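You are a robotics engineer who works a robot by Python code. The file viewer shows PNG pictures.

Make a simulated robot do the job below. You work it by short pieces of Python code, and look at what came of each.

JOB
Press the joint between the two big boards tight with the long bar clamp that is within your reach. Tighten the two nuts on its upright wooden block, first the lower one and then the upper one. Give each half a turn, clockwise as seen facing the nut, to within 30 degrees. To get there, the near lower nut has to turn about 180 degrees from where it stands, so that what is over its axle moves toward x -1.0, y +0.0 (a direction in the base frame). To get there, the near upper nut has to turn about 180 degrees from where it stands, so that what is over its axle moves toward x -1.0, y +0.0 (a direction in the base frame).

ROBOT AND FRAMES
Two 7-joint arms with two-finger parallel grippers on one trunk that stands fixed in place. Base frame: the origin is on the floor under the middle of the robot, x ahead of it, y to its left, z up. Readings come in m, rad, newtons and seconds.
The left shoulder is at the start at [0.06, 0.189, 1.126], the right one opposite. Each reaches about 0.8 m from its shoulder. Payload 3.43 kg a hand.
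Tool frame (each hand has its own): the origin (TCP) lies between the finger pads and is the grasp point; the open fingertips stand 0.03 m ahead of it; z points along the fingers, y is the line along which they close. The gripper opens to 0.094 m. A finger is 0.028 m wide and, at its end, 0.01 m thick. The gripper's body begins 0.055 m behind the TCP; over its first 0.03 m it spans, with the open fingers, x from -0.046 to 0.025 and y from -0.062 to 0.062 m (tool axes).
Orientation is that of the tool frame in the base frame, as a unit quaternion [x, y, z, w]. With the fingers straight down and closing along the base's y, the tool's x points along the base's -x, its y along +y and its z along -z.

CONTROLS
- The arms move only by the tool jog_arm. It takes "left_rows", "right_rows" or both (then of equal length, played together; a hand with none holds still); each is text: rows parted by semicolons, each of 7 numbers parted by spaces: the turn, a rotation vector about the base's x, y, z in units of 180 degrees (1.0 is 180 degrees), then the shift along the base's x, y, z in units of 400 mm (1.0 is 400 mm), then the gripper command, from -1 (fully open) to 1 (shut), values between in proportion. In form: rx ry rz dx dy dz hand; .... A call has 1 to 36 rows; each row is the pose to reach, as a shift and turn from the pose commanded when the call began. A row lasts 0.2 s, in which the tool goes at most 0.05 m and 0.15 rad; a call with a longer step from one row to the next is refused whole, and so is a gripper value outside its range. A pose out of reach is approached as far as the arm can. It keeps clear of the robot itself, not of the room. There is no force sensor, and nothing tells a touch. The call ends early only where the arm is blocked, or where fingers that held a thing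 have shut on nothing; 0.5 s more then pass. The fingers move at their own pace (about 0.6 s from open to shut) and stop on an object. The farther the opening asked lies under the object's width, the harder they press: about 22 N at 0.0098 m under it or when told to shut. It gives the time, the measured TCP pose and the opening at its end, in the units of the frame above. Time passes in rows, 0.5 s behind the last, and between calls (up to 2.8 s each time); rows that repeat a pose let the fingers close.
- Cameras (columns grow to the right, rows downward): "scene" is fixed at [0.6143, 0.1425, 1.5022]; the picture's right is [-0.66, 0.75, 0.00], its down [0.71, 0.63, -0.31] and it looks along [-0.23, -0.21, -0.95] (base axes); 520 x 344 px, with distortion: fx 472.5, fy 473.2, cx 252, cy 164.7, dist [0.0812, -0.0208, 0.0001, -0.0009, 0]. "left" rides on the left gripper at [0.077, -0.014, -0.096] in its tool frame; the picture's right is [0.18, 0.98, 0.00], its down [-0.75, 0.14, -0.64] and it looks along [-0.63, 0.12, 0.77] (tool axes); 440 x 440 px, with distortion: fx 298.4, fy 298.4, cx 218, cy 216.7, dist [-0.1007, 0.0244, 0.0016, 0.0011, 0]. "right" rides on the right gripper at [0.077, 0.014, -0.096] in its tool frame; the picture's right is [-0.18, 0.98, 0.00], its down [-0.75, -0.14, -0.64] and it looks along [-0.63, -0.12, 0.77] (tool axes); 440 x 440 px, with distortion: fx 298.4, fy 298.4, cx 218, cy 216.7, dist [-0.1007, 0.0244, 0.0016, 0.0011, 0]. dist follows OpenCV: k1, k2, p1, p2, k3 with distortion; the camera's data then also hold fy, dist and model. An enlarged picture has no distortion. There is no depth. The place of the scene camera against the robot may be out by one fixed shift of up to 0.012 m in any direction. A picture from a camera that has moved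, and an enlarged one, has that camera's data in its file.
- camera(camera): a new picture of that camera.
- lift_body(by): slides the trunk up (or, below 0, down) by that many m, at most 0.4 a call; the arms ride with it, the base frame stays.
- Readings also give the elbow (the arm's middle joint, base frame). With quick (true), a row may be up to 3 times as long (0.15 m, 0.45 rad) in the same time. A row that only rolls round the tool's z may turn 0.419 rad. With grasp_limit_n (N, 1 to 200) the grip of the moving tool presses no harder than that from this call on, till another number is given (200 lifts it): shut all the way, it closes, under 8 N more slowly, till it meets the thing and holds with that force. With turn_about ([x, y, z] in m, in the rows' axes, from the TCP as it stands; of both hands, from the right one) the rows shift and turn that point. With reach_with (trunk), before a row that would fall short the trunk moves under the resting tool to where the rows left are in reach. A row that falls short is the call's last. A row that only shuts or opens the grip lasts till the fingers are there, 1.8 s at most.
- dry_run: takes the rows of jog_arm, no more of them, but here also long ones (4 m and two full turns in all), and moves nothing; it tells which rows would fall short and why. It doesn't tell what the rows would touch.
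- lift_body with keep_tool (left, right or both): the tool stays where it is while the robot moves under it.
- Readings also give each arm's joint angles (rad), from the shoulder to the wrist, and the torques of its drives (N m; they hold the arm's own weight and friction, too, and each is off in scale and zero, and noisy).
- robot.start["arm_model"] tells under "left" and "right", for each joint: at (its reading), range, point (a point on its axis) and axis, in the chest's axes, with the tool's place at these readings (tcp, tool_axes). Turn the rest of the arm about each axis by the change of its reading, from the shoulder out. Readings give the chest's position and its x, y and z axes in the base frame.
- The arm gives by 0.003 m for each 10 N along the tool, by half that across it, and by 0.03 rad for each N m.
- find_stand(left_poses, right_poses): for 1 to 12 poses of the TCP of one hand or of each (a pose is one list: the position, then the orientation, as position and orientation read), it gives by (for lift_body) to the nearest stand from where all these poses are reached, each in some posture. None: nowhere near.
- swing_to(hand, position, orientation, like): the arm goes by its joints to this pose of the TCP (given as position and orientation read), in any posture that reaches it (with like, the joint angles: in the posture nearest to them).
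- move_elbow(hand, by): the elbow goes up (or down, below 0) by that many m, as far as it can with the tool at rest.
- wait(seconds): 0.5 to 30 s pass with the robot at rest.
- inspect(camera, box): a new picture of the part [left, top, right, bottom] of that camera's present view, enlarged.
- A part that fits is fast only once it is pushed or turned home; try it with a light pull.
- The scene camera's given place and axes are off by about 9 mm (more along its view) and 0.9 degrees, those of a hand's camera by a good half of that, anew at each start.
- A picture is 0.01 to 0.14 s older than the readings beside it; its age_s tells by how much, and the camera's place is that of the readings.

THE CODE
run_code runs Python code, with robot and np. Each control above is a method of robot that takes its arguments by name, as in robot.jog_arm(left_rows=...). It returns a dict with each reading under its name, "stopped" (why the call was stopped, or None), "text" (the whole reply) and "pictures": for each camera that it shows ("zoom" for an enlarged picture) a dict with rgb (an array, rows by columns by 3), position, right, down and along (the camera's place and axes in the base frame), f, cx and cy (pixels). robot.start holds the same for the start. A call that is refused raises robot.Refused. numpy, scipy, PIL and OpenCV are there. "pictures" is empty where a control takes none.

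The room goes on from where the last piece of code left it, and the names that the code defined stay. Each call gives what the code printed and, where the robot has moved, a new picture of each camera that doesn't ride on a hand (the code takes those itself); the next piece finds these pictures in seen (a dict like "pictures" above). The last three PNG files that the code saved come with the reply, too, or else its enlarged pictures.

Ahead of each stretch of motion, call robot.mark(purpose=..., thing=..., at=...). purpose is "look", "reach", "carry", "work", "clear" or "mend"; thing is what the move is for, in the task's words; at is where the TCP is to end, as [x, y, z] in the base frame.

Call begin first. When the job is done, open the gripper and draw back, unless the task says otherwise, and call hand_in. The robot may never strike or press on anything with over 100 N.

Request:
begin()

```text
The code runs in /workdir/runs/start0.
time: 0.0
left_position: [0.5291, 0.2247, 0.9261]
left_orientation: [0.0, 1.0, 0.0, -0.001]
left_width: 0.0937
left_joint angles: [0.075, 0.733, 0.243, 1.405, 0.0, 0.761, -0.075]
left_joint torques: [-0.62, -15.45, -12.34, -5.74, -0.28, -0.11, 0.07]
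left_elbow: [0.3187, 0.2075, 1.3034]
right_position: [0.4751, -0.2182, 0.9883]
right_orientation: [-0.001, 1.0, 0.0, -0.001]
right_width: 0.0939
right_joint angles: [0.072, 0.319, 0.539, 1.463, 0.0, 0.82, -0.072]
right_joint torques: [2.23, -10.88, -10.33, -3.29, -0.18, -0.07, 0.17]
right_elbow: [0.2508, -0.2018, 1.356]
trunk travel left (down, up): [-0.698, 0.292]
chest position: [0.0024, -0.0002, 1.125]
chest axes: [[1.0, -0.0002, -0.0021], [0.0002, 1.0, 0.0], [0.0021, 0.0, 1.0]]
at 0 s; pictures: scene
```

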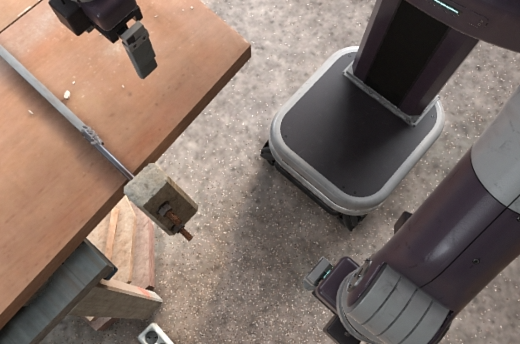

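```python
from PIL import Image
import json
print({k:(v if k not in('pictures',) else list(v)) for k,v in robot.start.items() if k!='text'})
def show(p,name,scale=1):
    im=Image.fromarray(p['rgb'])
    if scale!=1: im=im.resize((int(im.width*scale),int(im.height*scale)),Image.LANCZOS)
    im.save(name)
    print(name,{k:v for k,v in p.items() if k!='rgb'},p['rgb'].shape)
z0=robot.inspect(camera='scene',box=[110,150,210,250])['pictures']['zoom']
show(z0,'z0.png')
l0=robot.camera(camera='left')['pictures']['left']; show(l0,'l0.png',2)
r0=robot.camera(camera='right')['pictures']['right']; show(r0,'r0.png',2)
```

```text
{'stopped': None, 'time': 0.0, 'left_position': [0.5291, 0.2247, 0.9261], 'left_orientation': [0.0, 1.0, 0.0, -0.001], 'left_width': 0.0937, 'left_joint angles': [0.075, 0.733, 0.243, 1.405, 0.0, 0.761, -0.075], 'left_joint torques': [-0.62, -15.45, -12.34, -5.74, -0.28, -0.11, 0.07], 'left_elbow': [0.3187, 0.2075, 1.3034], 'right_position': [0.4751, -0.2182, 0.9883], 'right_orientation': [-0.001, 1.0, 0.0, -0.001], 'right_width': 0.0939, 'right_joint angles': [0.072, 0.319, 0.539, 1.463, 0.0, 0.82, -0.072], 'right_joint torques': [2.23, -10.88, -10.33, -3.29, -0.18, -0.07, 0.17], 'right_elbow': [0.2508, -0.2018, 1.356], 'trunk travel left (down, up)': [-0.698, 0.292], 'chest position': [0.0024, -0.0002, 1.125], 'chest axes': [[1.0, -0.0002, -0.0021], [0.0002, 1.0, 0.0], [0.0021, 0.0, 1.0]], 'pictures': ['scene', 'right', 'left'], 'arm_model': {'left': {'at': [0.0754, 0.73217, 0.2433, 1.40412, 0.0, 0.76079, -0.07575], 'range': [[-2.25147, 2.25147], [-0.31416, 2.70526], [-0.45379, 1.65806], [0.03491, 2.56563], [-2.86234, 2.86234], [-2.00713, 0.95993], [-3.00197, 3.00197]], 'point': [[0.0578, 0.1888, -0.0995], [0.0576, 0.1888, 0.0005], [0.1632, 0.1968, 0.1188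], [0.3135, 0.2081, 0.1795], [0.3982, 0.2145, 0.141], [0.5251, 0.2241, 0.0081], [0.5253, 0.2241, -0.0619]], 'axis': [[-0.0021, 0.0, 1.0], [-0.0753, 0.9972, -0.0001], [-0.0753, 0.9972, -0.0001], [-0.0753, 0.9972, -0.0001], [-0.6899, -0.052, 0.7221], [-0.0754, 0.9972, -0.0002], [-0.0032, -0.0001, 1.0]], 'slides': [False, False, False, False, False, False, False], 'tcp': [0.5257, 0.2241, -0.1969], 'tool_axes': [[-1.0, 0.0003, -0.0032], [0.0003, 1.0, 0.0001], [0.0032, 0.0001, -1.0]]}, 'right': {'at': [0.07208, 0.32027, 0.53878, 1.46189, 0.0, 0.81961, -0.07208], 'range': [[-2.25147, 2.25147], [-0.31416, 2.70526], [-0.45379, 1.65806], [0.03491, 2.56563], [-2.86234, 2.86234], [-2.00713, 0.95993], [-3.00197, 3.00197]], 'point': [[0.0578, -0.1889, -0.0995], [0.0576, -0.1889, 0.0005], [0.1071, -0.1925, 0.1513], [0.2495, -0.2028, 0.2291], [0.3363, -0.209, 0.1956], [0.4708, -0.2187, 0.0705], [0.471, -0.2187, 0.0005]], 'axis': [[0.0021, 0.0, -1.0], [0.072, 0.9974, 0.0002], [0.072, 0.9974, 0.0002], [0.072, 0.9974, 0.0002], [0.7312, -0.0527, -0.6801], [0.0721, 0.9974, 0.0002], [0.0032, 0.0, -1.0]], 'slides': [False, False, False, False, False, False, False], 'tcp': [0.4714, -0.2187, -0.1345], 'tool_axes': [[-1.0, 0.0, -0.0032], [0.0, 1.0, 0.0], [0.0032, 0.0, -1.0]]}}}
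z0.png {'position': array([0.6143, 0.1425, 1.5022]), 'right': array([-0.6636,  0.7481,  0.    ]), 'down': array([ 0.7114,  0.631 , -0.3095]), 'along': array([-0.2315, -0.2053, -0.9509]), 'f': 1645.7, 'cx': 578.0, 'cy': 50.9, 'age_s': 0.061} (347, 520, 3)
l0.png {'position': array([0.4536, 0.2102, 1.0229]), 'right': array([-1.835e-01,  9.830e-01, -5.000e-04]), 'down': array([0.7541, 0.1411, 0.6415]), 'along': array([ 0.6307,  0.1174, -0.7671]), 'f': 298.4, 'cx': 218.0, 'cy': 216.7, 'fy': 298.4, 'dist': array([-0.1007,  0.0244,  0.0016,  0.0011,  0.    ]), 'model': 'radial', 'age_s': 0.083} (440, 440, 3)
r0.png {'position': array([ 0.3987, -0.2045,  1.0853]), 'right': array([1.839e-01, 9.830e-01, 8.000e-04]), 'down': array([ 0.754 , -0.1417,  0.6414]), 'along': array([ 0.6306, -0.1173, -0.7672]), 'f': 298.4, 'cx': 218.0, 'cy': 216.7, 'fy': 298.4, 'dist': array([-0.1007,  0.0244,  0.0016,  0.0011,  0.    ]), 'model': 'radial', 'age_s': 0.081} (440, 440, 3)
at 0 s; pictures: z0.png, l0.png, r0.png
```

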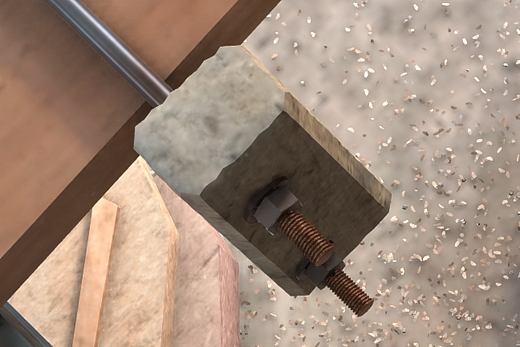

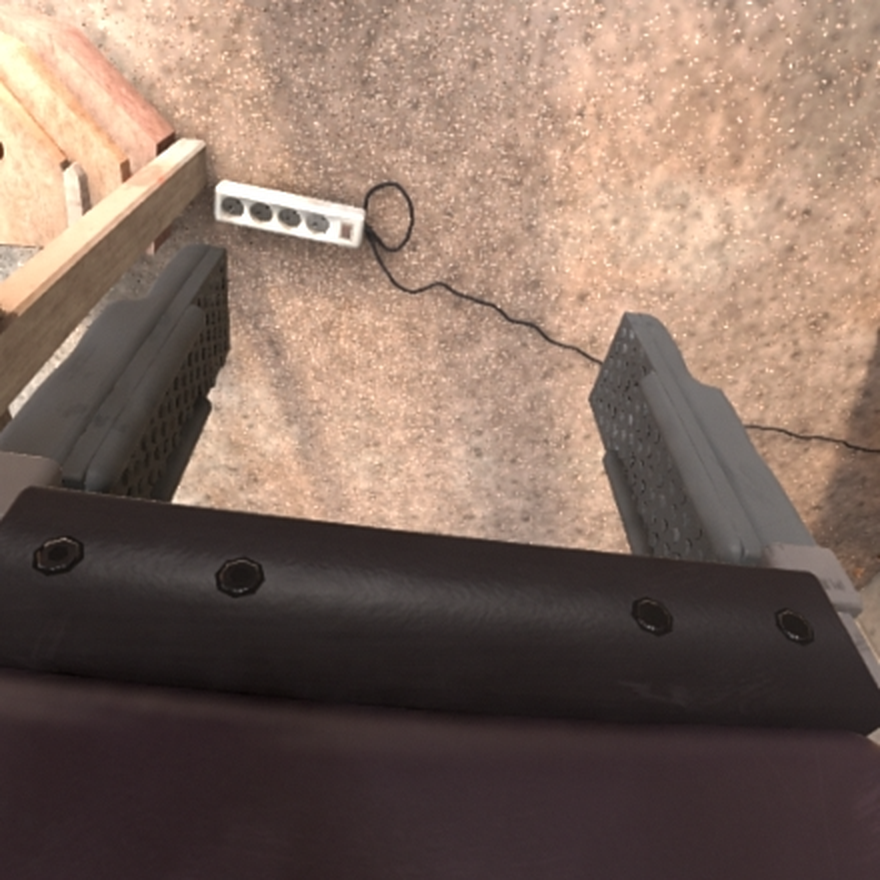

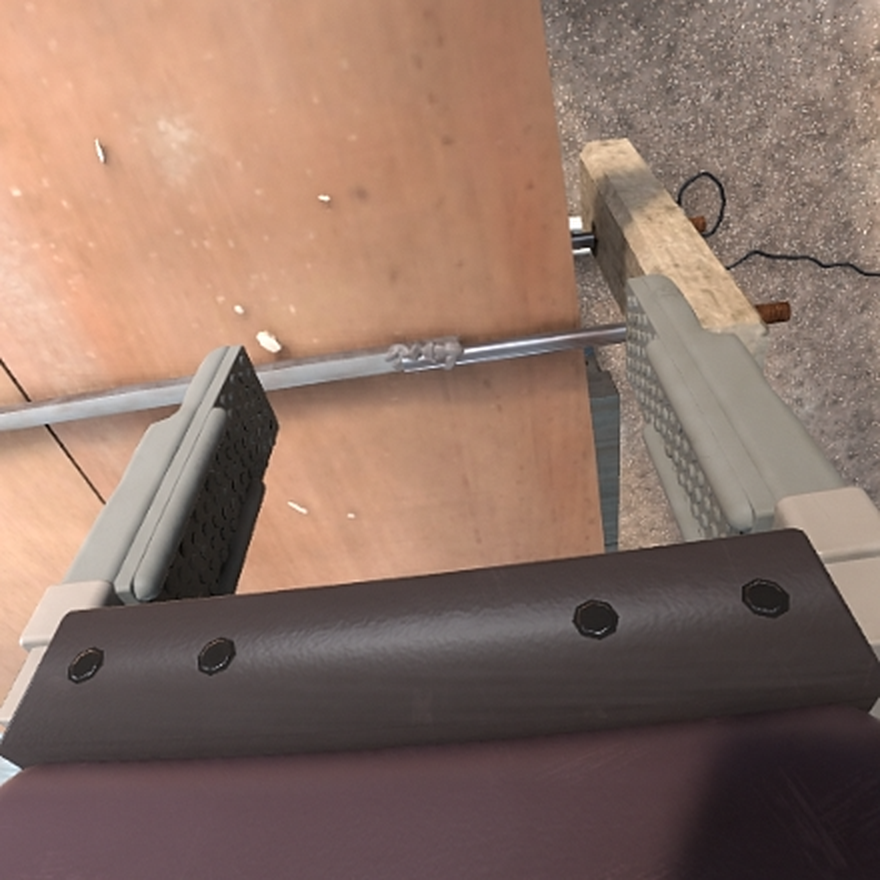

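```python
z1=robot.inspect(camera='scene',box=[140,190,220,245])['pictures']['zoom']
show(z1,'z1.png',2)
z2=robot.inspect(camera='right',box=[275,60,405,190])['pictures']['zoom']
show(z2,'z2.png',2)
s0=robot.camera(camera='scene')['pictures']['scene']; show(s0,'s0.png',2)
```

```text
z1.png {'position': array([0.6143, 0.1425, 1.5022]), 'right': array([-0.6636,  0.7481,  0.    ]), 'down': array([ 0.7114,  0.631 , -0.3095]), 'along': array([-0.2315, -0.2053, -0.9509]), 'f': 2983.7, 'cx': 712.2, 'cy': -158.5, 'age_s': 0.061} (347, 520, 3)
z2.png {'position': array([ 0.3987, -0.2045,  1.0853]), 'right': array([1.839e-01, 9.830e-01, 8.000e-04]), 'down': array([ 0.754 , -0.1417,  0.6414]), 'along': array([ 0.6306, -0.1173, -0.7672]), 'f': 924.8, 'cx': -177.6, 'cy': 521.2, 'age_s': 0.081} (440, 440, 3)
s0.png {'position': array([0.6143, 0.1425, 1.5022]), 'right': array([-0.6636,  0.7481,  0.    ]), 'down': array([ 0.7114,  0.631 , -0.3095]), 'along': array([-0.2315, -0.2053, -0.9509]), 'f': 472.5, 'cx': 252.0, 'cy': 164.7, 'fy': 473.2, 'dist': array([ 0.0812, -0.0208,  0.0001, -0.0009,  0.    ]), 'model': 'radial', 'age_s': 0.061} (344, 520, 3)
at 0 s; pictures: z1.png, z2.png, s0.png
```

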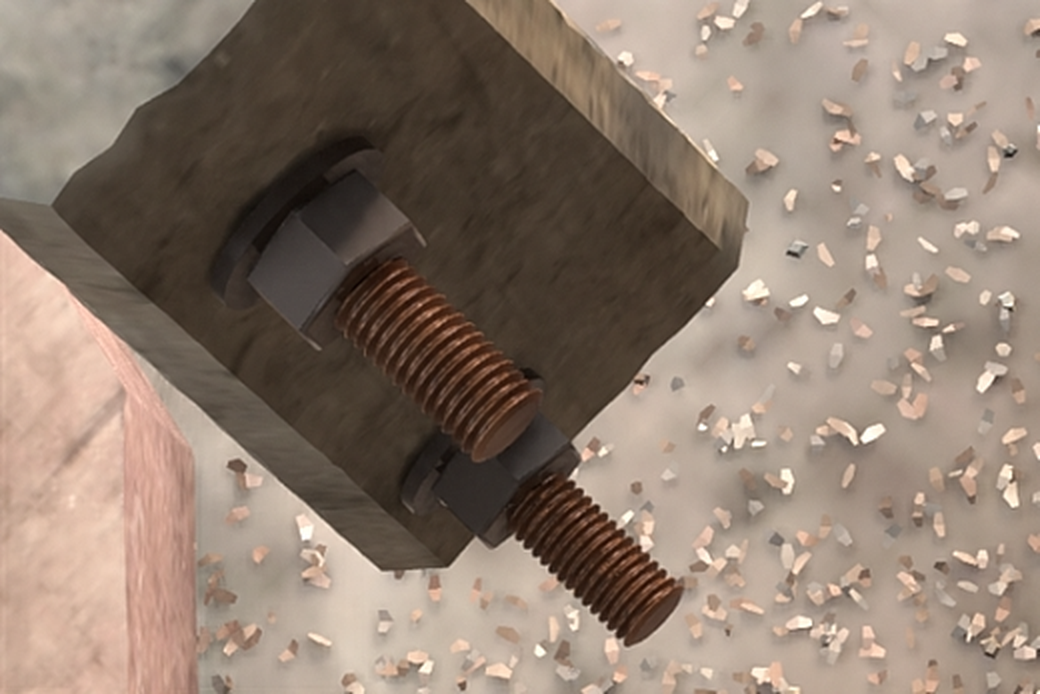

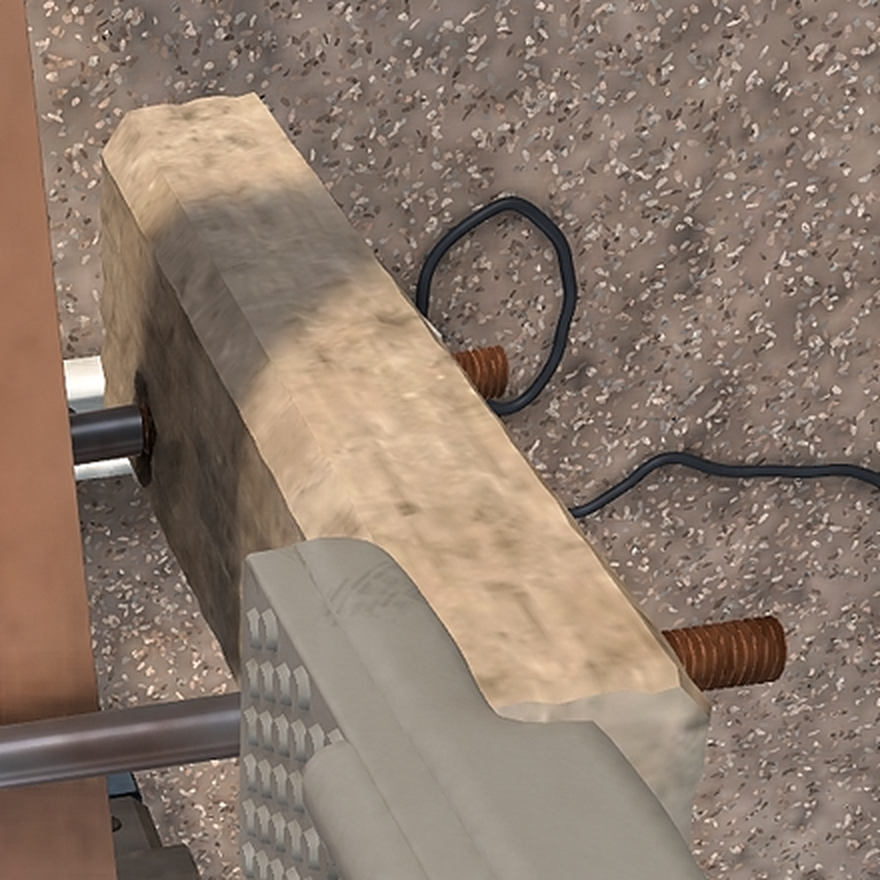

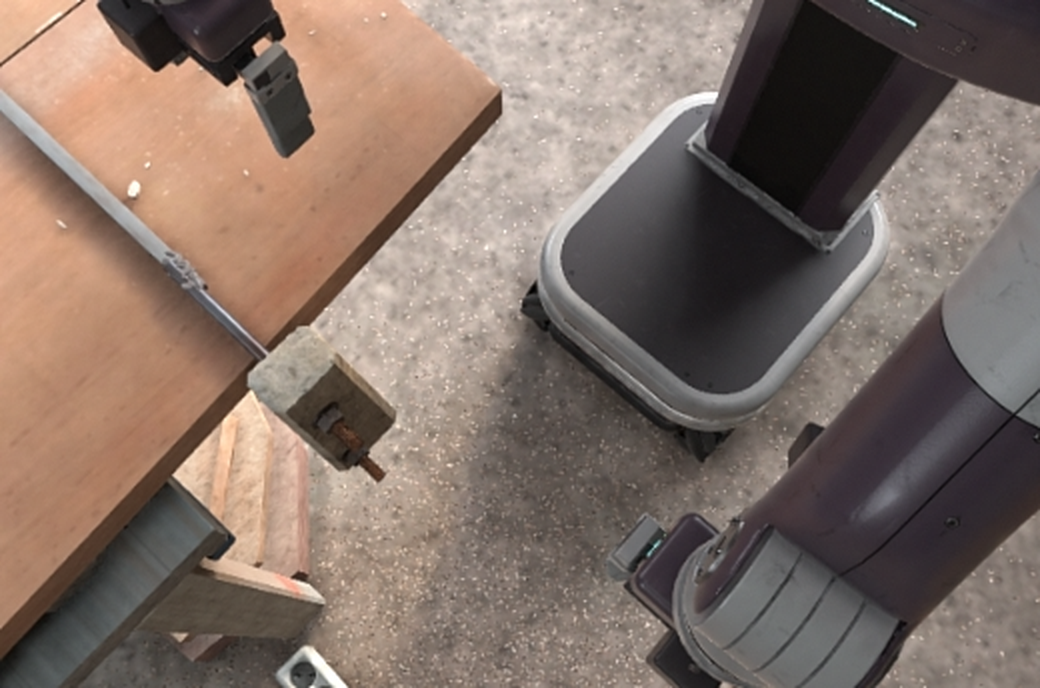

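```python
import cv2
from scipy.spatial.transform import Rotation as Rot
np.set_printoptions(precision=4,suppress=True,linewidth=160)
def ray(p,u,v,s=1):
    u=(u+0.5)/s-0.5; v=(v+0.5)/s-0.5
    if 'dist' in p:
        K=np.array([[p['f'],0,p['cx']],[0,p.get('fy',p['f']),p['cy']],[0,0,1]])
        x,y=cv2.undistortPoints(np.array([[[u,v]]],float),K,np.array(p['dist']))[0,0]
    else:
        x=(u-p['cx'])/p['f']; y=(v-p['cy'])/p['f']
    d=p['along']+x*p['right']+y*p['down']
    return np.array(p['position']),d/np.linalg.norm(d)
def tri(*rs):
    A=np.zeros((3,3));b=np.zeros(3)
    for o,d in rs:
        M=np.eye(3)-np.outer(d,d);A+=M;b+=M@o
    X=np.linalg.solve(A,b)
    return X,[np.linalg.norm(np.cross(X-o,d)) for o,d in rs]
def proj(p,X,s=1):
    X=np.atleast_2d(X)-p['position']
    c=np.stack([X@p['right'],X@p['down'],X@p['along']],1)
    if 'dist' in p:
        K=np.array([[p['f'],0,p['cx']],[0,p.get('fy',p['f']),p['cy']],[0,0,1]])
        uv=cv2.projectPoints(c,np.zeros(3),np.zeros(3),K,np.array(p['dist']))[0][:,0]
    else:
        uv=c[:,:2]/c[:,2:]*p['f']+[p['cx'],p['cy']]
    return (uv+0.5)*s-0.5
def hit(r,ax,val):
    o,d=r; return o+d*(val-o[ax])/d[ax]
U=tri(ray(z1,508,424,2),ray(z2,783,648,2)); print('upper tip',U)
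L=tri(ray(z1,655,615,2),ray(z2,508,371,2)); print('lower tip',L)
print('weld',tri(ray(s0,181,270,2),ray(r0,425,353,2)))
print('chip',tri(ray(s0,134,189,2),ray(r0,268,341,2)))
print('chip',tri(ray(s0,246,172,2),ray(r0,324,198,2)))
print('chip',tri(ray(s0,61,224,2),ray(r0,297,507,2)))
for nm,T,pts in (('U',U[0],[(370,297),(355,170),(410,222),(296,212),(350,267),(248,279),(301,331),(425,243),(320,350),(540,388),(476,461)]),('L',L[0],[(540,502),(578,455),(490,545),(435,493),(479,535),(680,585),(628,645)])):
    for q in pts: print(nm,q,hit(ray(z1,*q,2),2,T[2]))
print(proj(s0,np.array([[0.4751,-0.2182+0.052,0.9883-0.03],[0.5291,0.2247-0.052,0.9261-0.03]]),2))
```

```text
upper tip (array([ 0.5868, -0.0336,  0.7899]), [np.float64(0.0028952371391061855), np.float64(0.0028952371391061335)])
lower tip (array([ 0.5873, -0.0326,  0.6527]), [np.float64(0.003441376243007055), np.float64(0.00344137624300704)])
weld (array([ 0.5768, -0.2417,  0.7909]), [np.float64(0.003682328486428226), np.float64(0.003682328486428244)])
chip (array([ 0.553 , -0.3274,  0.7875]), [np.float64(0.0057243000753475675), np.float64(0.005724300075347547)])
chip (array([ 0.4813, -0.2737,  0.7811]), [np.float64(0.005562213922297137), np.float64(0.00556221392229696)])
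chip (array([ 0.6132, -0.3092,  0.8587]), [np.float64(0.01417268008245034), np.float64(0.014172680082450451)])
U (370, 297) [ 0.5845 -0.0551  0.7899]
U (355, 170) [ 0.5745 -0.0677  0.7899]
U (410, 222) [ 0.5747 -0.0581  0.7899]
U (296, 212) [ 0.583  -0.0693  0.7899]
U (350, 267) [ 0.5835 -0.0596  0.7899]
U (248, 279) [ 0.5928 -0.0678  0.7899]
U (301, 331) [ 0.5931 -0.0585  0.7899]
U (425, 243) [ 0.5753 -0.0549  0.7899]
U (320, 350) [ 0.5932 -0.0551  0.7899]
U (540, 388) [ 0.5789 -0.0319  0.7899]
U (476, 461) [ 0.5904 -0.0314  0.7899]
L (540, 502) [ 0.5839 -0.0539  0.6527]
L (578, 455) [ 0.5754 -0.0546  0.6527]
L (490, 545) [ 0.5931 -0.055   0.6527]
L (435, 493) [ 0.593  -0.0661  0.6527]
L (479, 535) [ 0.5931 -0.0571  0.6527]
L (680, 585) [ 0.5792 -0.0307  0.6527]
L (628, 645) [ 0.5903 -0.0303  0.6527]
[[289.083  134.6181]
 [631.9813 565.6409]]
at 0 s; pictures: none, as the robot has not moved
```

```python
from scipy.optimize import least_squares
AM=robot.start['arm_model']
def fk(hand,q,chest=np.array([0.0024,-0.0002,1.125]),pts=False):
    m=AM[hand]; R=np.eye(3); t=np.zeros(3); P=[]
    for i in range(7):
        a=np.array(m['axis'][i]);a/=np.linalg.norm(a);p=np.array(m['point'][i])
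        P.append(R@p+t)
        Ri=Rot.from_rotvec(a*(q[i]-m['at'][i])).as_matrix()
        t=t+R@(p-Ri@p); R=R@Ri
    C=np.array(robot.start['chest axes']).T
    pos=chest+C@(R@np.array(m['tcp'])+t); Rt=C@R@np.array(m['tool_axes']).T
    if pts: return pos,Rt,[chest+C@p for p in P]
    return pos,Rt
def Rtool(roll_deg):
    # tool z = -y; roll 0: tool x (camera) up; positive roll = tightening direction
    R0=np.array([[0,0,1.],[-1,0,0],[0,-1,0]]).T
    R0[:,1]=np.cross(R0[:,2],R0[:,0])
    return R0@Rot.from_euler('z',roll_deg,degrees=True).as_matrix()
def ik(hand,pos,R,q0,chest):
    rg=np.array(AM[hand]['range'])
    def f(q):
        p,Rt=fk(hand,q,chest)
        return np.r_[(p-pos)*10,Rot.from_matrix(Rt@R.T).as_rotvec(),0.002*(q-q0)]
    r=least_squares(f,np.clip(q0,rg[:,0]+1e-3,rg[:,1]-1e-3),bounds=(rg[:,0],rg[:,1]))
    return r.x,np.linalg.norm(r.fun[:6])
print(fk('left',robot.start['left_joint angles']))
print('board corner',hit(ray(s0,501,88,2),2,0.78),hit(ray(s0,400,0,2),2,0.78),hit(ray(s0,0,625,2),2,0.78))
quat=lambda R:Rot.from_matrix(R).as_quat().tolist()
for dz in (-0.15,-0.2,-0.25,-0.3,-0.35):
    ch=np.array([0.0024,-0.0002,1.125+dz])
    for z in (0.653,0.79):
        for j5 in (1.57,-1.57):
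            q,e=ik('left',np.array([0.585,-0.035,z]),Rtool(0),np.array([0,1.2,0.3,0.6,j5,-1.57,0]),ch)
            if e<0.2: print(dz,z,q,round(e,4))
    for zz in (0.988,0.9,0.86):
        print('   right',zz,ik('right',np.array([0.4751,-0.2182,zz]),Rot.from_quat([0,1,0,0]).as_matrix(),np.array(robot.start['right_joint angles']),ch))
poses=[[0.585,-0.035,z]+quat(Rtool(r)) for z in (0.653,0.79) for r in (0,90,180)]+[[0.585,0.05,0.653]+quat(Rtool(0))]
print(robot.find_stand(left_poses=poses)['text'])
```

```text
(array([0.5273, 0.2236, 0.9265]), array([[-1.    ,  0.0002, -0.0005],
       [ 0.0001,  1.    , -0.    ],
       [ 0.0005, -0.    , -1.    ]]))
board corner [ 0.2748 -0.1626  0.78  ] [ 0.2683 -0.2894  0.78  ] [ 0.8416 -0.1356  0.78  ]
-0.15 0.653 [-0.0378  2.1211 -0.2144  0.3421 -1.5358 -1.4541 -2.25  ] 0.0978
-0.15 0.79 [-0.0352  1.3532  0.7314  0.0349 -1.5525 -1.5406 -2.1198] 0.0
   right 0.988 (array([ 0.0698,  0.3917, -0.215 ,  1.8426, -0.0001,  0.9599, -0.07  ]), np.float64(0.16799274663543287))
   right 0.9 (array([ 0.0698,  0.332 ,  0.3114,  1.5384, -0.0001,  0.9599, -0.07  ]), np.float64(1.055365314227516e-05))
   right 0.86 (array([ 0.0699,  0.3003,  0.5111,  1.4528, -0.0001,  0.8774, -0.07  ]), np.float64(3.511361796585644e-07))
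-0.2 0.653 [-0.0352  1.9799 -0.0002  0.1512 -1.5521 -1.5408 -2.1313] 0.0
-0.2 0.79 [-0.0352  1.1447  0.8902  0.0349 -1.554  -1.5397 -2.0701] 0.0
   right 0.988 (array([ 0.0698,  0.2866, -0.215 ,  1.8317, -0.0001,  0.9599, -0.07  ]), np.float64(0.28787031708719457))
   right 0.9 (array([ 0.0698,  0.4814, -0.2149,  1.8375, -0.0001,  0.9599, -0.07  ]), np.float64(0.080370275350458))
   right 0.86 (array([ 0.0698,  0.4477,  0.0478,  1.6862, -0.0001,  0.9599, -0.07  ]), np.float64(5.0930584146709704e-05))
-0.25 0.653 [-0.0352  1.5493  0.5519  0.0349 -1.552  -1.5409 -2.1364] 0.0
-0.25 0.79 [-0.0352  0.977   0.9887  0.0349 -1.5562 -1.5386 -2.0009] 0.0
   right 0.988 (array([ 0.0698,  0.1981, -0.2151,  1.8016, -0.0001,  0.9599, -0.07  ]), np.float64(0.41034997432391646))
   right 0.9 (array([ 0.0698,  0.365 , -0.215 ,  1.8418, -0.0001,  0.9599, -0.07  ]), np.float64(0.1963810331416974))
   right 0.86 (array([ 0.0698,  0.457 , -0.2149,  1.84  , -0.0001,  0.9599, -0.07  ]), np.float64(0.10304647820304384))
-0.3 0.653 [-0.0352  1.2941  0.7799  0.0349 -1.5528 -1.5404 -2.1092] 0.0
-0.3 0.79 [-0.0352  0.8428  1.0401  0.0349 -1.5589 -1.5375 -1.918 ] 0.0
   right 0.988 (array([ 0.0698,  0.1272, -0.2152,  1.753 , -0.0002,  0.9599, -0.0699]), np.float64(0.533221096701633))
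   right 0.9 (array([ 0.0698,  0.2638, -0.215 ,  1.8262, -0.0001,  0.9599, -0.07  ]), np.float64(0.31712424607588946))
   right 0.86 (array([ 0.0698,  0.3435, -0.215 ,  1.8403, -0.0001,  0.9599, -0.07  ]), np.float64(0.2202465475824331))
-0.35 0.653 [-0.0352  1.0977  0.9208  0.0349 -1.5545 -1.5394 -2.0537] 0.0
-0.35 0.79 [-0.0352  0.7408  1.0488  0.0349 -1.562  -1.5365 -1.8247] 0.0
   right 0.988 (array([ 0.0698,  0.0742, -0.2151,  1.6871, -0.0001,  0.9599, -0.07  ]), np.float64(0.6551016774742966))
   right 0.9 (array([ 0.0698,  0.1794, -0.215 ,  1.7915, -0.0001,  0.9599, -0.07  ]), np.float64(0.43986971561645677))
   right 0.86 (array([ 0.0698,  0.2455, -0.2151,  1.8208, -0.0001,  0.9599, -0.07  ]), np.float64(0.34158947577351984))
by: -0.4
at 0 s; pictures: scene
```

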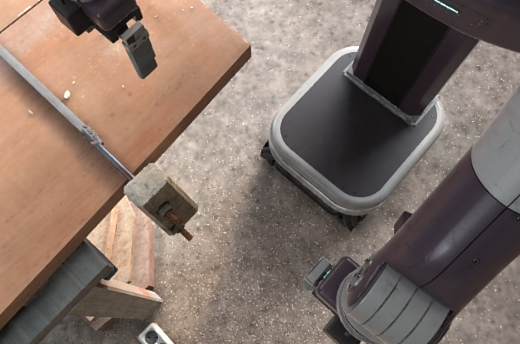

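```python
def rows(p0,R0,poses,grips):
    if np.isscalar(grips): grips=[grips]*len(poses)
    out=[]
    for (p,R),g in zip(poses,grips):
        rv=Rot.from_matrix(R@R0.T).as_rotvec()/np.pi; d=(np.array(p)-p0)/0.4
        out.append(' '.join('%.5f'%v for v in np.r_[rv,d,g]))
    return '; '.join(out)
def steps(p0,R0,poses):
    a=[(p0,R0)]+list(poses)
    return max(np.linalg.norm(a[i+1][0]-a[i][0]) for i in range(len(poses))),max(Rot.from_matrix(a[i+1][1]@a[i][1].T).magnitude() for i in range(len(poses)))
def ss(t,a=0,b=1):
    t=np.clip((t-a)/(b-a),0,1); return t*t*(3-2*t)
gcmd=lambda w:1-2*w/0.094
S=robot.start
pL0=np.array(S['left_position']);RL0=Rot.from_quat(S['left_orientation']).as_matrix()
pR0=np.array(S['right_position']);RR0=Rot.from_quat(S['right_orientation']).as_matrix()
Rdown=Rot.from_quat([0,1,0,0]).as_matrix()
pL1=np.array([0.585,0.075,0.953]); pR1=np.array([0.40,-0.06,1.17])
N=22; PL=[];PR=[];G=[]
for i in range(1,N+1):
    t=i/N
    th=90*np.sin(np.pi/2*min(1,t/0.78)); ps=90*ss(t,0.25,1)
    PL.append((pL0+(pL1-pL0)*np.array([ss(t,0,0.5),ss(t,0.3,1),ss(t)])+np.array([0.06*np.sin(np.pi*t)**2,0,0]),Rot.from_euler('ZY',[-ps,-th],degrees=True).as_matrix()@Rdown))
    s=ss(t,0,0.8)
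    PR.append((pR0+(pR1-pR0)*s,Rot.from_euler('ZY',[5*s,-35*s],degrees=True).as_matrix()@Rdown))
    G.append(gcmd(0.094+(0.044-0.094)*ss(t,0.3,0.9)))
print(steps(pL0,RL0,PL),steps(pR0,RR0,PR), np.abs(PL[-1][1]-Rtool(-180)).max())
ch=np.array(S['chest position']);q=np.array(S['left_joint angles']);qr=np.array(S['right_joint angles'])
for a,b in zip(PL,PR):
    q,e=ik('left',*a,q,ch); qr,er=ik('right',*b,qr,ch); print(q.round(2),round(e,3),qr.round(2),round(er,3))
lr=rows(pL0,RL0,PL,G); rr=rows(pR0,RR0,PR,-1)
print(robot.dry_run(left_rows=lr,right_rows=rr)['text'])
# sawhorse leg / beam
print('beam end',hit(ray(s0,232,540,2),2,0.72),'leg foot',hit(ray(s0,322,602,2),2,0.0), hit(ray(l0,195,150,2),2,0))
```

```text
(np.float64(0.016470559138522658), 0.15148792159427646) (np.float64(0.02145923562711234), 0.05247311198164339) 2.220446049250313e-16
[ 0.08  0.65  0.3   1.5   0.02  0.55 -0.1 ] 0.0 [ 0.07  0.32  0.54  1.46  0.    0.82 -0.07] 0.0
[ 0.09  0.59  0.36  1.58  0.07  0.34 -0.15] 0.0 [ 0.06  0.29  0.54  1.48  0.    0.8  -0.06] 0.0
[ 0.09  0.52  0.46  1.58  0.24  0.16 -0.32] 0.0 [ 0.04  0.25  0.55  1.51  0.    0.78 -0.05] 0.0
[ 0.09  0.28  0.96  1.25  0.51  0.1  -0.59] 0.0 [ 0.02  0.2   0.56  1.55  0.    0.75 -0.04] 0.0
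[ 0.09  0.1   1.41  0.86  0.68  0.1  -0.75] 0.0 [-0.    0.14  0.56  1.6   0.    0.72 -0.01] 0.0
[ 0.1   0.07  1.66  0.58  1.25  0.08 -1.32] 0.0 [-0.04  0.07  0.57  1.64 -0.    0.69  0.01] 0.0
[ 0.11  0.13  1.66  0.55  2.39  0.17 -2.48] 0.0 [-0.07  0.01  0.57  1.69 -0.01  0.66  0.05] 0.0
[ 0.13  0.2   1.66  0.49  2.47  0.32 -2.61] 0.0 [-0.11 -0.06  0.57  1.73 -0.03  0.64  0.1 ] 0.0
[ 0.15  0.29  1.63  0.45  2.42  0.47 -2.61] 0.0 [-0.16 -0.13  0.57  1.77 -0.06  0.61  0.16] 0.0
[ 0.18  0.39  1.58  0.42  2.32  0.63 -2.59] 0.0 [-0.21 -0.18  0.56  1.81 -0.1   0.6   0.23] 0.0
[ 0.21  0.49  1.52  0.39  2.22  0.78 -2.55] 0.0 [-0.26 -0.24  0.56  1.83 -0.15  0.58  0.3 ] 0.0
[ 0.23  0.59  1.45  0.36  2.1   0.93 -2.51] 0.0 [-0.31 -0.29  0.56  1.85 -0.2   0.58  0.39] 0.0
[ 0.24  0.68  1.56  0.03  1.94  0.96 -2.35] 0.049 [-0.36 -0.31  0.52  1.89 -0.26  0.57  0.47] 0.0
[ 0.22  0.65  1.58  0.03  1.87  0.96 -2.31] 0.167 [-0.4  -0.31  0.48  1.92 -0.32  0.56  0.55] 0.0
[ 0.2   0.62  1.6   0.03  1.81  0.96 -2.28] 0.277 [-0.44 -0.31  0.43  1.95 -0.37  0.56  0.62] 0.0
[ 0.18  0.58  1.62  0.03  1.74  0.96 -2.25] 0.377 [-0.47 -0.31  0.4   1.97 -0.41  0.56  0.68] 0.0
[ 0.15  0.54  1.65  0.03  1.68  0.96 -2.23] 0.464 [-0.49 -0.31  0.39  1.98 -0.43  0.56  0.71] 0.0
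[ 0.13  0.51  1.66  0.04  1.62  0.96 -2.2 ] 0.537 [-0.49 -0.31  0.39  1.98 -0.44  0.56  0.71] 0.0
[ 0.11  0.46  1.66  0.09  1.58  0.96 -2.21] 0.599 [-0.49 -0.31  0.38  1.98 -0.44  0.56  0.71] 0.0
[ 0.11  1.11 -0.21  1.7   1.54  0.96 -2.6 ] 0.636 [-0.49 -0.31  0.38  1.98 -0.44  0.56  0.71] 0.0
[ 0.1   1.11 -0.21  1.7   1.52  0.96 -2.6 ] 0.655 [-0.49 -0.31  0.38  1.98 -0.44  0.56  0.71] 0.0
[ 0.09  1.1  -0.21  1.7   1.51  0.96 -2.6 ] 0.662 [-0.49 -0.31  0.38  1.98 -0.44  0.56  0.71] 0.0
left hand would fall short: row 7, 13, 14, 15, 16, 17, 18, 19, 20, 21, 22 (row 7: joint 3 at its end (1 is at the shoulder); short by 0.014 m and 0.105 rad; another posture of the arm reaches the last pose; with reach_with the robot looks for a place from which the rows are in reach)
beam end [ 0.7018 -0.0725  0.72  ] leg foot [ 0.7559 -0.1013  0.    ] [ 0.768  -0.1365  0.    ]
at 0 s; pictures: scene
```

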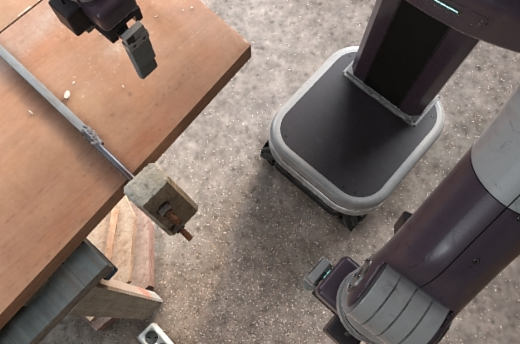

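```python
q0=np.array(S['left_joint angles'])
q1,e=ik('left',pL1,Rtool(-180),np.array([0.15,1.1,0.5,0.6,-1.5,-1.7,1.1]),ch);print(q1,e)
pf0,Rf0=fk('left',q0,ch)
N=22;PL=[];PR=[];G=[]
pR1=np.array([0.43,-0.07,1.16])
for i in range(1,N+1):
    t=i/N
    w=np.array([ss(t,0.35,1)]+[np.sin(np.pi/2*t)]*3+[ss(t,0.27,1.12)/ss(1,0.27,1.12),np.sin(np.pi/2*t),ss(t,0.27,1.12)/ss(1,0.27,1.12)])
    q=q0+(q1-q0)*w
    p,R=fk('left',q,ch); PL.append((p+(pL0-pf0)*(1-t),R))
    s=ss(t,0,0.8)
    PR.append((pR0+(pR1-pR0)*s,Rot.from_euler('ZY',[10*s,-33*s],degrees=True).as_matrix()@Rdown))
    G.append(gcmd(0.094+(0.05-0.094)*ss(t,0.3,0.9)))
print(steps(pL0,RL0,PL),steps(pR0,RR0,PR), np.abs(PL[-1][1]-Rtool(-180)).max())
q=q0.copy();qr=np.array(S['right_joint angles'])
for a,b in zip(PL,PR):
    q,e=ik('left',*a,q,ch); qr,er=ik('right',*b,qr,ch); print(a[0].round(3),a[1][:,2].round(2),q.round(2),round(e,3),qr.round(2),round(er,3))
lr=rows(pL0,RL0,PL,G); rr=rows(pR0,RR0,PR,-1)
print(robot.dry_run(left_rows=lr,right_rows=rr)['text'])
def camof(hand,p,R):
    base={'left':(l0,pL0,RL0),'right':(r0,pR0,RR0)}[hand]
    c=dict(base[0]); D=R@base[2].T
    c['position']=p+D@(base[0]['position']-base[1])
    for k in('right','down','along'): c[k]=D@base[0][k]
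    return c
print(proj(camof('right',pR1-[0,0,0.3],PR[-1][1]),np.array([[0.585,-0.05,0.653],[0.585,-0.05,0.79]]),2))
print(proj(camof('left',pL1-[0,0,0.3],PL[-1][1]),np.array([[0.585,-0.05,0.653],[0.585,-0.05,0.79]]),2))
```

```text
[ 0.1726  1.3172  0.4704  0.4678 -1.6806 -1.7041  0.8788] 1.9570054245583872e-06
(np.float64(0.04785284456792984), 0.18629340063429933) (np.float64(0.01966498279464002), 0.05117643954344192) 7.3699948932581805e-06
[0.576 0.228 0.918] [ 0.18  0.01 -0.98] [ 0.08  0.79  0.25  1.34  0.    0.59 -0.08] 0.0 [ 0.07  0.32  0.54  1.46  0.    0.82 -0.07] 0.0
[0.621 0.232 0.917] [ 0.36  0.03 -0.93] [ 0.08  0.83  0.25  1.28  0.    0.41 -0.08] 0.0 [ 0.06  0.3   0.54  1.48  0.    0.8  -0.07] 0.0
[0.662 0.235 0.921] [ 0.52  0.04 -0.85] [ 0.08  0.88  0.26  1.22  0.    0.24 -0.08] 0.0 [ 0.04  0.26  0.55  1.5   0.    0.79 -0.06] 0.0
[0.699 0.237 0.931] [ 0.66  0.05 -0.75] [ 0.08  0.92  0.26  1.16  0.02  0.06 -0.09] 0.0 [ 0.03  0.22  0.55  1.53  0.01  0.76 -0.05] 0.0
[0.729 0.239 0.945] [ 0.78  0.06 -0.62] [ 0.08  0.97  0.27  1.11 -0.01 -0.1  -0.06] 0.0 [ 0.    0.17  0.56  1.57  0.01  0.74 -0.04] 0.0
[0.754 0.241 0.963] [ 0.88  0.07 -0.48] [ 0.08  1.01  0.27  1.05 -0.   -0.27 -0.07] 0.0 [-0.03  0.11  0.56  1.61  0.01  0.71 -0.03] 0.0
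[0.772 0.241 0.982] [ 0.94  0.06 -0.32] [ 0.08  1.05  0.28  1.   -0.02 -0.43 -0.06] 0.0 [-0.06  0.05  0.56  1.65  0.    0.68 -0.01] 0.0
[0.784 0.237 1.002] [ 0.98  0.04 -0.17] [ 0.08  1.09  0.28  0.96 -0.06 -0.58 -0.04] 0.0 [-0.09 -0.    0.56  1.68 -0.01  0.66  0.02] 0.0
[0.79  0.228 1.022] [ 1.   -0.01 -0.02] [ 0.08  1.12  0.29  0.91 -0.13 -0.73 -0.  ] 0.0 [-0.13 -0.06  0.56  1.71 -0.02  0.63  0.05] 0.0
[0.791 0.216 1.039] [ 0.99 -0.08  0.11] [ 0.08  1.16  0.29  0.87 -0.21 -0.87  0.04] 0.0 [-0.16 -0.11  0.55  1.74 -0.03  0.61  0.08] 0.0
[0.785 0.199 1.053] [ 0.96 -0.18  0.23] [ 0.09  1.19  0.29  0.84 -0.32 -1.    0.1 ] 0.0 [-0.2  -0.16  0.55  1.76 -0.06  0.59  0.12] 0.0
[0.775 0.18  1.062] [ 0.9  -0.29  0.31] [ 0.1   1.22  0.29  0.8  -0.43 -1.13  0.16] 0.0 [-0.24 -0.2   0.54  1.78 -0.08  0.58  0.17] 0.0
[0.76  0.159 1.065] [ 0.83 -0.42  0.37] [ 0.11  1.25  0.28  0.78 -0.56 -1.24  0.23] 0.0 [-0.28 -0.23  0.54  1.8  -0.11  0.56  0.21] 0.0
[0.742 0.138 1.063] [ 0.74 -0.55  0.4 ] [ 0.12  1.28  0.28  0.76 -0.7  -1.34  0.3 ] 0.0 [-0.31 -0.26  0.53  1.81 -0.14  0.55  0.25] 0.0
[0.72  0.119 1.055] [ 0.64 -0.66  0.39] [ 0.13  1.3   0.27  0.75 -0.84 -1.43  0.37] 0.0 [-0.33 -0.28  0.53  1.81 -0.17  0.55  0.29] 0.0
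[0.697 0.103 1.044] [ 0.53 -0.77  0.36] [ 0.14  1.32  0.26  0.74 -0.99 -1.51  0.44] 0.0 [-0.35 -0.29  0.53  1.82 -0.19  0.54  0.32] 0.0
[0.674 0.091 1.029] [ 0.42 -0.85  0.31] [ 0.15  1.34  0.26  0.73 -1.13 -1.57  0.51] 0.0 [-0.36 -0.3   0.53  1.82 -0.2   0.54  0.33] 0.0
[0.651 0.083 1.012] [ 0.31 -0.92  0.25] [ 0.15  1.35  0.25  0.72 -1.27 -1.62  0.58] 0.0 [-0.37 -0.3   0.53  1.82 -0.2   0.54  0.34] 0.0
[0.63  0.078 0.996] [ 0.21 -0.96  0.19] [ 0.16  1.37  0.24  0.72 -1.4  -1.66  0.64] 0.0 [-0.37 -0.3   0.53  1.82 -0.2   0.54  0.34] 0.0
[0.611 0.076 0.98 ] [ 0.12 -0.98  0.12] [ 0.17  1.37  0.23  0.72 -1.51 -1.68  0.7 ] 0.0 [-0.37 -0.3   0.53  1.82 -0.2   0.54  0.34] 0.0
[0.596 0.075 0.965] [ 0.05 -1.    0.06] [ 0.17  1.38  0.23  0.73 -1.61 -1.7   0.76] 0.0 [-0.37 -0.3   0.53  1.82 -0.2   0.54  0.34] 0.0
[0.585 0.075 0.953] [ 0. -1. -0.] [ 0.17  1.38  0.22  0.73 -1.69 -1.7   0.8 ] 0.0 [-0.37 -0.3   0.53  1.82 -0.2   0.54  0.34] 0.0
every row is in reach
[[430.5162 165.0616]
 [457.7983 384.773 ]]
[[438.0847 210.305 ]
 [388.5983 472.1918]]
at 0 s; pictures: scene
```

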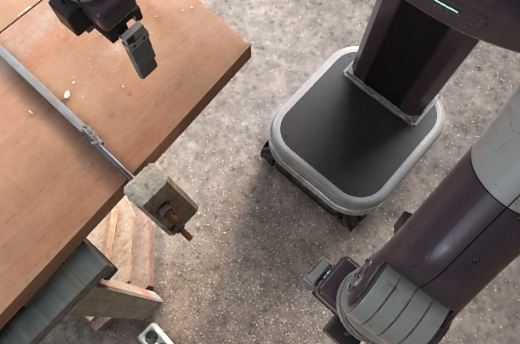

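```python
N=22;PL=[];PR=[];G=[]
y0=0.0753
for i in range(1,N+1):
    t=i/N
    th=np.pi/2*(1-(1-t)**1.95); u=ss(t,0.27,1.1)/ss(1,0.27,1.1)
    R=Rot.from_euler('ZY',[y0-(np.pi/2+y0)*u,-th]).as_matrix()@Rdown@Rot.from_euler('z',y0*(1-u)).as_matrix()
    a=np.sin(np.pi/2*t)*(pL1[0]-pL0[0])+0.04*np.sin(np.pi*t)
    p=pL0+np.array([a,a*np.tan(y0),(pL1[2]-pL0[2])*t]); p[1]=p[1]*(1-u)+pL1[1]*u
    PL.append((p,R))
    s=ss(t,0,0.8)
    PR.append((pR0+(pR1-pR0)*s,Rot.from_euler('ZY',[10*s,-33*s],degrees=True).as_matrix()@Rdown))
    G.append(gcmd(0.094+(0.05-0.094)*ss(t,0.3,0.9)))
print(steps(pL0,RL0,PL),steps(pR0,RR0,PR), np.abs(PL[-1][1]-Rtool(-180)).max())
q=q0.copy()
for a in PL:
    q,e=ik('left',*a,q,ch); print(a[0].round(3),a[1][:,2].round(2),q.round(2),round(e,3))
lr=rows(pL0,RL0,PL,G); rr=rows(pR0,RR0,PR,-1)
print(robot.dry_run(left_rows=lr,right_rows=rr)['text'])
```

```text
(np.float64(0.013505841668914626), 0.1478124903996011) (np.float64(0.01966498279464002), 0.05117643954344192) 2.220446049250313e-16
[0.539 0.225 0.927] [ 0.14  0.01 -0.99] [ 0.08  0.67  0.28  1.47  0.    0.58 -0.08] 0.0
[0.548 0.226 0.929] [ 0.26  0.02 -0.96] [ 0.08  0.62  0.33  1.53  0.    0.4  -0.08] 0.0
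[0.558 0.227 0.93 ] [ 0.38  0.03 -0.92] [ 0.08  0.59  0.37  1.58  0.    0.22 -0.08] 0.0
[0.566 0.228 0.931] [ 0.49  0.04 -0.87] [ 0.08  0.56  0.41  1.61  0.02  0.05 -0.1 ] 0.0
[0.575 0.228 0.932] [ 0.58  0.04 -0.81] [ 0.08  0.55  0.45  1.63 -0.01 -0.11 -0.07] 0.0
[0.583 0.229 0.933] [ 0.66  0.05 -0.75] [ 0.08  0.54  0.49  1.65 -0.01 -0.26 -0.07] 0.0
[0.59  0.228 0.935] [ 0.73  0.04 -0.68] [ 0.08  0.55  0.52  1.65 -0.04 -0.41 -0.05] 0.0
[0.596 0.224 0.936] [ 0.8   0.01 -0.61] [ 0.09  0.56  0.55  1.65 -0.11 -0.54 -0.02] 0.0
[0.601 0.218 0.937] [ 0.84 -0.04 -0.53] [ 0.1   0.58  0.58  1.64 -0.22 -0.67  0.02] 0.0
[0.605 0.21  0.938] [ 0.88 -0.12 -0.46] [ 0.13  0.61  0.59  1.62 -0.34 -0.79  0.05] 0.0
[0.609 0.2   0.94 ] [ 0.89 -0.22 -0.4 ] [ 0.16  0.65  0.6   1.59 -0.48 -0.89  0.09] 0.0
[0.611 0.189 0.941] [ 0.88 -0.34 -0.33] [ 0.19  0.7   0.59  1.55 -0.64 -0.99  0.13] 0.0
[0.612 0.177 0.942] [ 0.85 -0.46 -0.27] [ 0.21  0.76  0.57  1.5  -0.8  -1.07  0.18] 0.0
[0.613 0.164 0.943] [ 0.79 -0.58 -0.22] [ 0.24  0.83  0.54  1.43 -0.96 -1.14  0.24] 0.0
[0.612 0.151 0.944] [ 0.71 -0.69 -0.17] [ 0.25  0.9   0.5   1.36 -1.11 -1.22  0.31] 0.0
[0.61  0.137 0.946] [ 0.61 -0.78 -0.12] [ 0.25  0.98  0.45  1.27 -1.25 -1.29  0.39] 0.0
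[0.608 0.124 0.947] [ 0.5  -0.86 -0.09] [ 0.25  1.06  0.4   1.18 -1.37 -1.36  0.47] 0.0
[0.604 0.112 0.948] [ 0.38 -0.92 -0.06] [ 0.24  1.14  0.35  1.09 -1.47 -1.44  0.55] 0.0
[0.6   0.1   0.949] [ 0.27 -0.96 -0.03] [ 0.22  1.22  0.29  0.99 -1.55 -1.52  0.62] 0.0
[0.596 0.09  0.951] [ 0.16 -0.99 -0.01] [ 0.2   1.3   0.24  0.91 -1.61 -1.59  0.69] 0.0
[0.591 0.082 0.952] [ 0.07 -1.   -0.  ] [ 0.19  1.36  0.19  0.83 -1.66 -1.65  0.75] 0.0
[0.585 0.075 0.953] [ 0. -1. -0.] [ 0.17  1.4   0.16  0.78 -1.69 -1.69  0.79] 0.0
every row is in reach
at 0 s; pictures: scene
```

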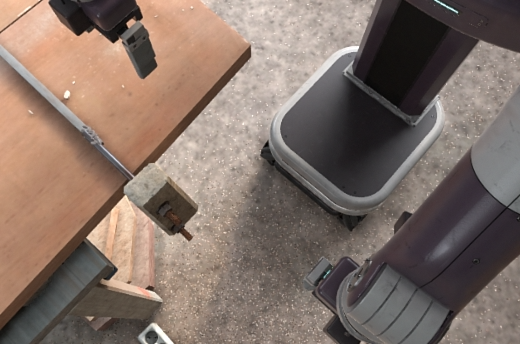

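```python
refU=robot.inspect(camera='scene',box=[145,195,190,225])['pictures']['zoom']
refL=robot.inspect(camera='scene',box=[158,212,203,242])['pictures']['zoom']
refJ=robot.inspect(camera='scene',box=[0,0,86,57])['pictures']['zoom']
robot.mark(purpose='reach',thing='lower nut',at=[0.585,0.075,0.953])
res=robot.jog_arm(left_rows=lr,right_rows=rr); print(res['text'])
cL=PL[-1]; cR=PR[-1]
l1=robot.camera(camera='left')['pictures']['left']; show(l1,'l1.png',2)
r1=robot.camera(camera='right')['pictures']['right']; show(r1,'r1.png',2)
res1=res
```

```text
time: 5.7
left_position: [0.5841, 0.074, 0.9536]
left_orientation: [0.498, 0.5, -0.501, 0.502]
left_width: 0.0492
left_joint angles: [0.171, 1.384, 0.218, 0.749, -1.686, -1.695, 0.782]
left_joint torques: [0.31, -18.67, -13.23, -4.96, 0.58, -1.37, 0.1]
left_elbow: [0.3688, 0.2408, 1.1193]
right_position: [0.4293, -0.0701, 1.161]
right_orientation: [-0.082, 0.955, 0.024, 0.284]
right_width: 0.0939
right_joint angles: [-0.37, -0.293, 0.499, 1.852, -0.215, 0.525, 0.353]
right_joint torques: [2.28, -4.5, -8.71, -4.45, -0.3, -0.68, 0.16]
right_elbow: [0.0833, -0.1822, 1.4279]
left joints allow a turn about the tool's z of: [4.014, -2.269]
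right joints allow a turn about the tool's z of: [2.618, -3.316]
trunk travel left (down, up): [-0.698, 0.292]
chest position: [0.0017, -0.0001, 1.1288]
chest axes: [[1.0, 0.0, -0.0016], [0.0, 1.0, -0.0004], [0.0016, 0.0004, 1.0]]
l1.png {'position': array([0.5691, 0.1702, 0.8747]), 'right': array([ 0.9827,  0.0023, -0.1851]), 'down': array([0.1396, 0.6472, 0.7495]), 'along': array([ 0.1215, -0.7624,  0.6357]), 'f': 298.4, 'cx': 218.0, 'cy': 216.7, 'fy': 298.4, 'dist': array([-0.1007,  0.0244,  0.0016,  0.0011,  0.    ]), 'model': 'radial', 'age_s': 0.074} (440, 440, 3)
r1.png {'position': array([ 0.3117, -0.074 ,  1.2002]), 'right': array([-0.0154,  0.9948,  0.1011]), 'down': array([ 0.3013, -0.0919,  0.9491]), 'along': array([ 0.9533,  0.0451, -0.2984]), 'f': 298.4, 'cx': 218.0, 'cy': 216.7, 'fy': 298.4, 'dist': array([-0.1007,  0.0244,  0.0016,  0.0011,  0.    ]), 'model': 'radial', 'age_s': 0.072} (440, 440, 3)
at 6 s; pictures: scene, l1.png, r1.png
```

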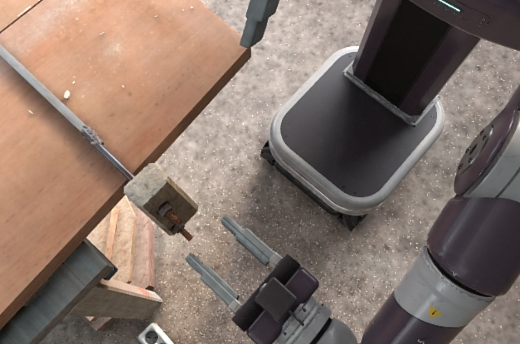

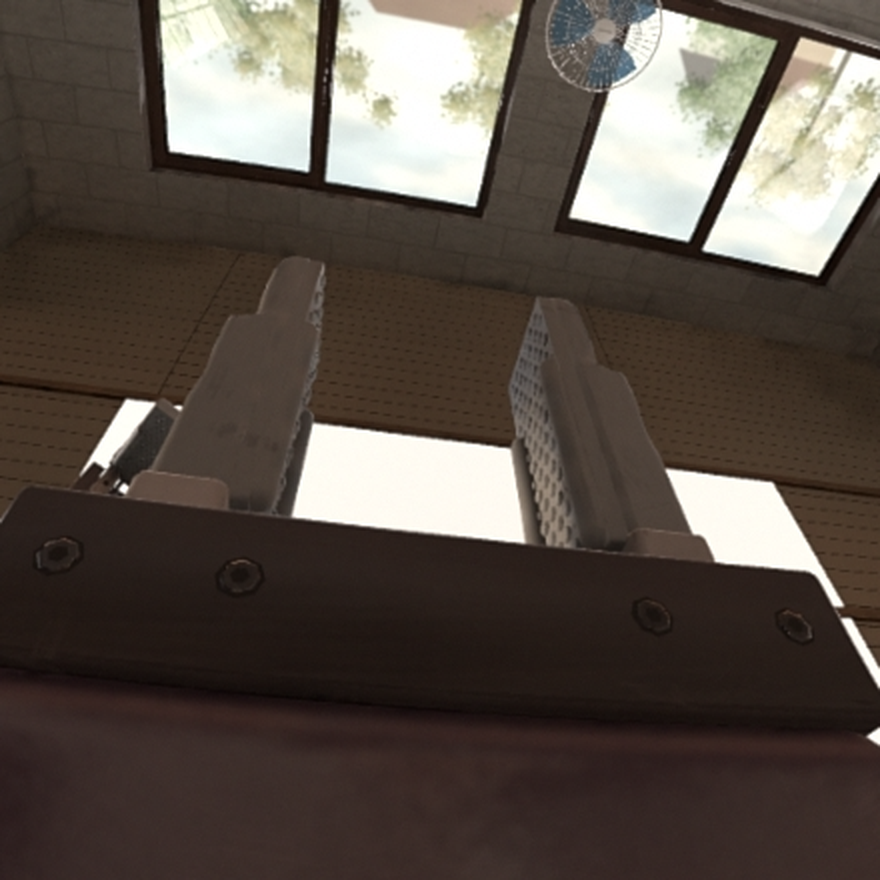

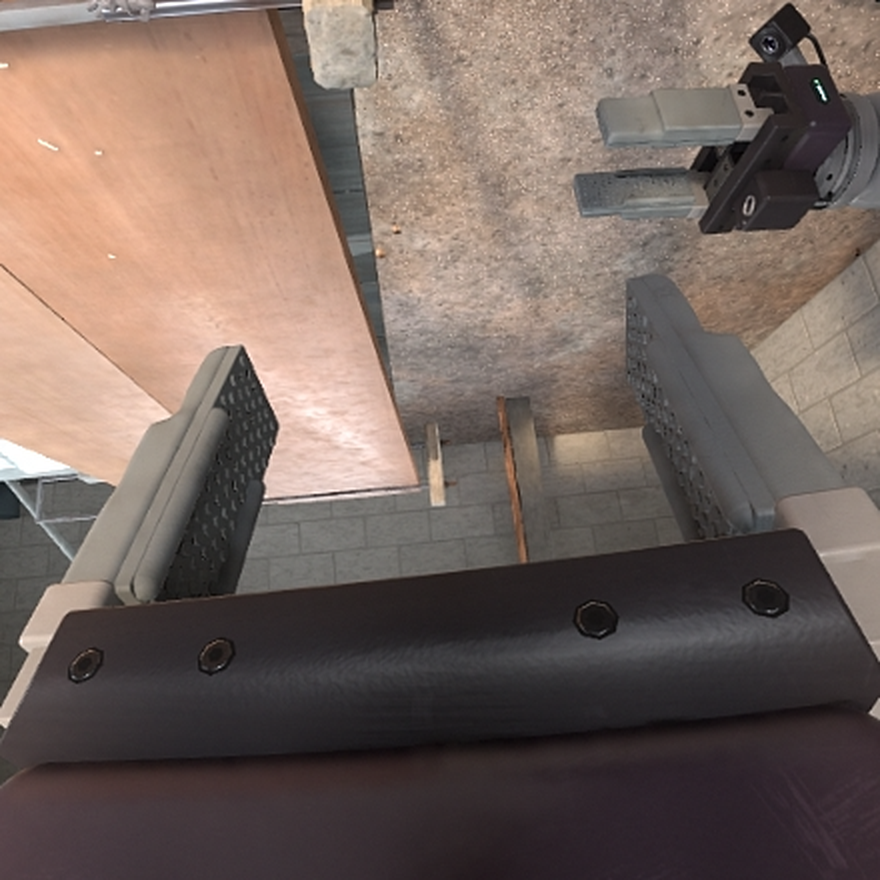

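```python
zs1=robot.inspect(camera='scene',box=[165,205,255,270])['pictures']['zoom']
zr1=robot.inspect(camera='right',box=[275,35,355,115])['pictures']['zoom']
robot.mark(purpose='reach',thing='lower nut',at=[0.585,0.075,0.653])
res=robot.lift_body(by=-0.3); print(res['text']); res2=res
l2=robot.camera(camera='left')['pictures']['left']; show(l2,'l2.png',2)
r2=robot.camera(camera='right')['pictures']['right']; show(r2,'r2.png',2)
```

```text
time: 9.8
left_position: [0.5839, 0.0731, 0.6541]
left_orientation: [0.498, 0.5, -0.501, 0.502]
left_width: 0.0492
left_joint angles: [0.169, 1.386, 0.22, 0.742, -1.686, -1.695, 0.785]
left_joint torques: [-0.35, -18.09, -13.13, -5.28, 0.63, -1.31, -0.03]
left_elbow: [0.3709, 0.2407, 0.819]
right_position: [0.4288, -0.0706, 0.8613]
right_orientation: [-0.081, 0.956, 0.025, 0.282]
right_width: 0.0939
right_joint angles: [-0.367, -0.302, 0.513, 1.848, -0.213, 0.524, 0.349]
right_joint torques: [2.26, -4.57, -8.44, -4.29, -0.34, -0.8, 0.25]
right_elbow: [0.0789, -0.1812, 1.1306]
trunk travel left (down, up): [-0.401, 0.589]
chest position: [0.0008, 0.0, 0.8305]
chest axes: [[1.0, 0.0, -0.0017], [0.0, 1.0, -0.0004], [0.0017, 0.0004, 1.0]]
l2.png {'position': array([0.57  , 0.1699, 0.5765]), 'right': array([ 0.9825, -0.0006, -0.1859]), 'down': array([0.1423, 0.6467, 0.7494]), 'along': array([ 0.1198, -0.7627,  0.6355]), 'f': 298.4, 'cx': 218.0, 'cy': 216.7, 'fy': 298.4, 'dist': array([-0.1007,  0.0244,  0.0016,  0.0011,  0.    ]), 'model': 'radial', 'age_s': 0.078} (440, 440, 3)
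r2.png {'position': array([ 0.3111, -0.0759,  0.8998]), 'right': array([-0.0161,  0.9949,  0.0997]), 'down': array([ 0.3015, -0.0903,  0.9492]), 'along': array([ 0.9533,  0.0453, -0.2984]), 'f': 298.4, 'cx': 218.0, 'cy': 216.7, 'fy': 298.4, 'dist': array([-0.1007,  0.0244,  0.0016,  0.0011,  0.    ]), 'model': 'radial', 'age_s': 0.076} (440, 440, 3)
at 10 s; pictures: scene, l2.png, r2.png
```

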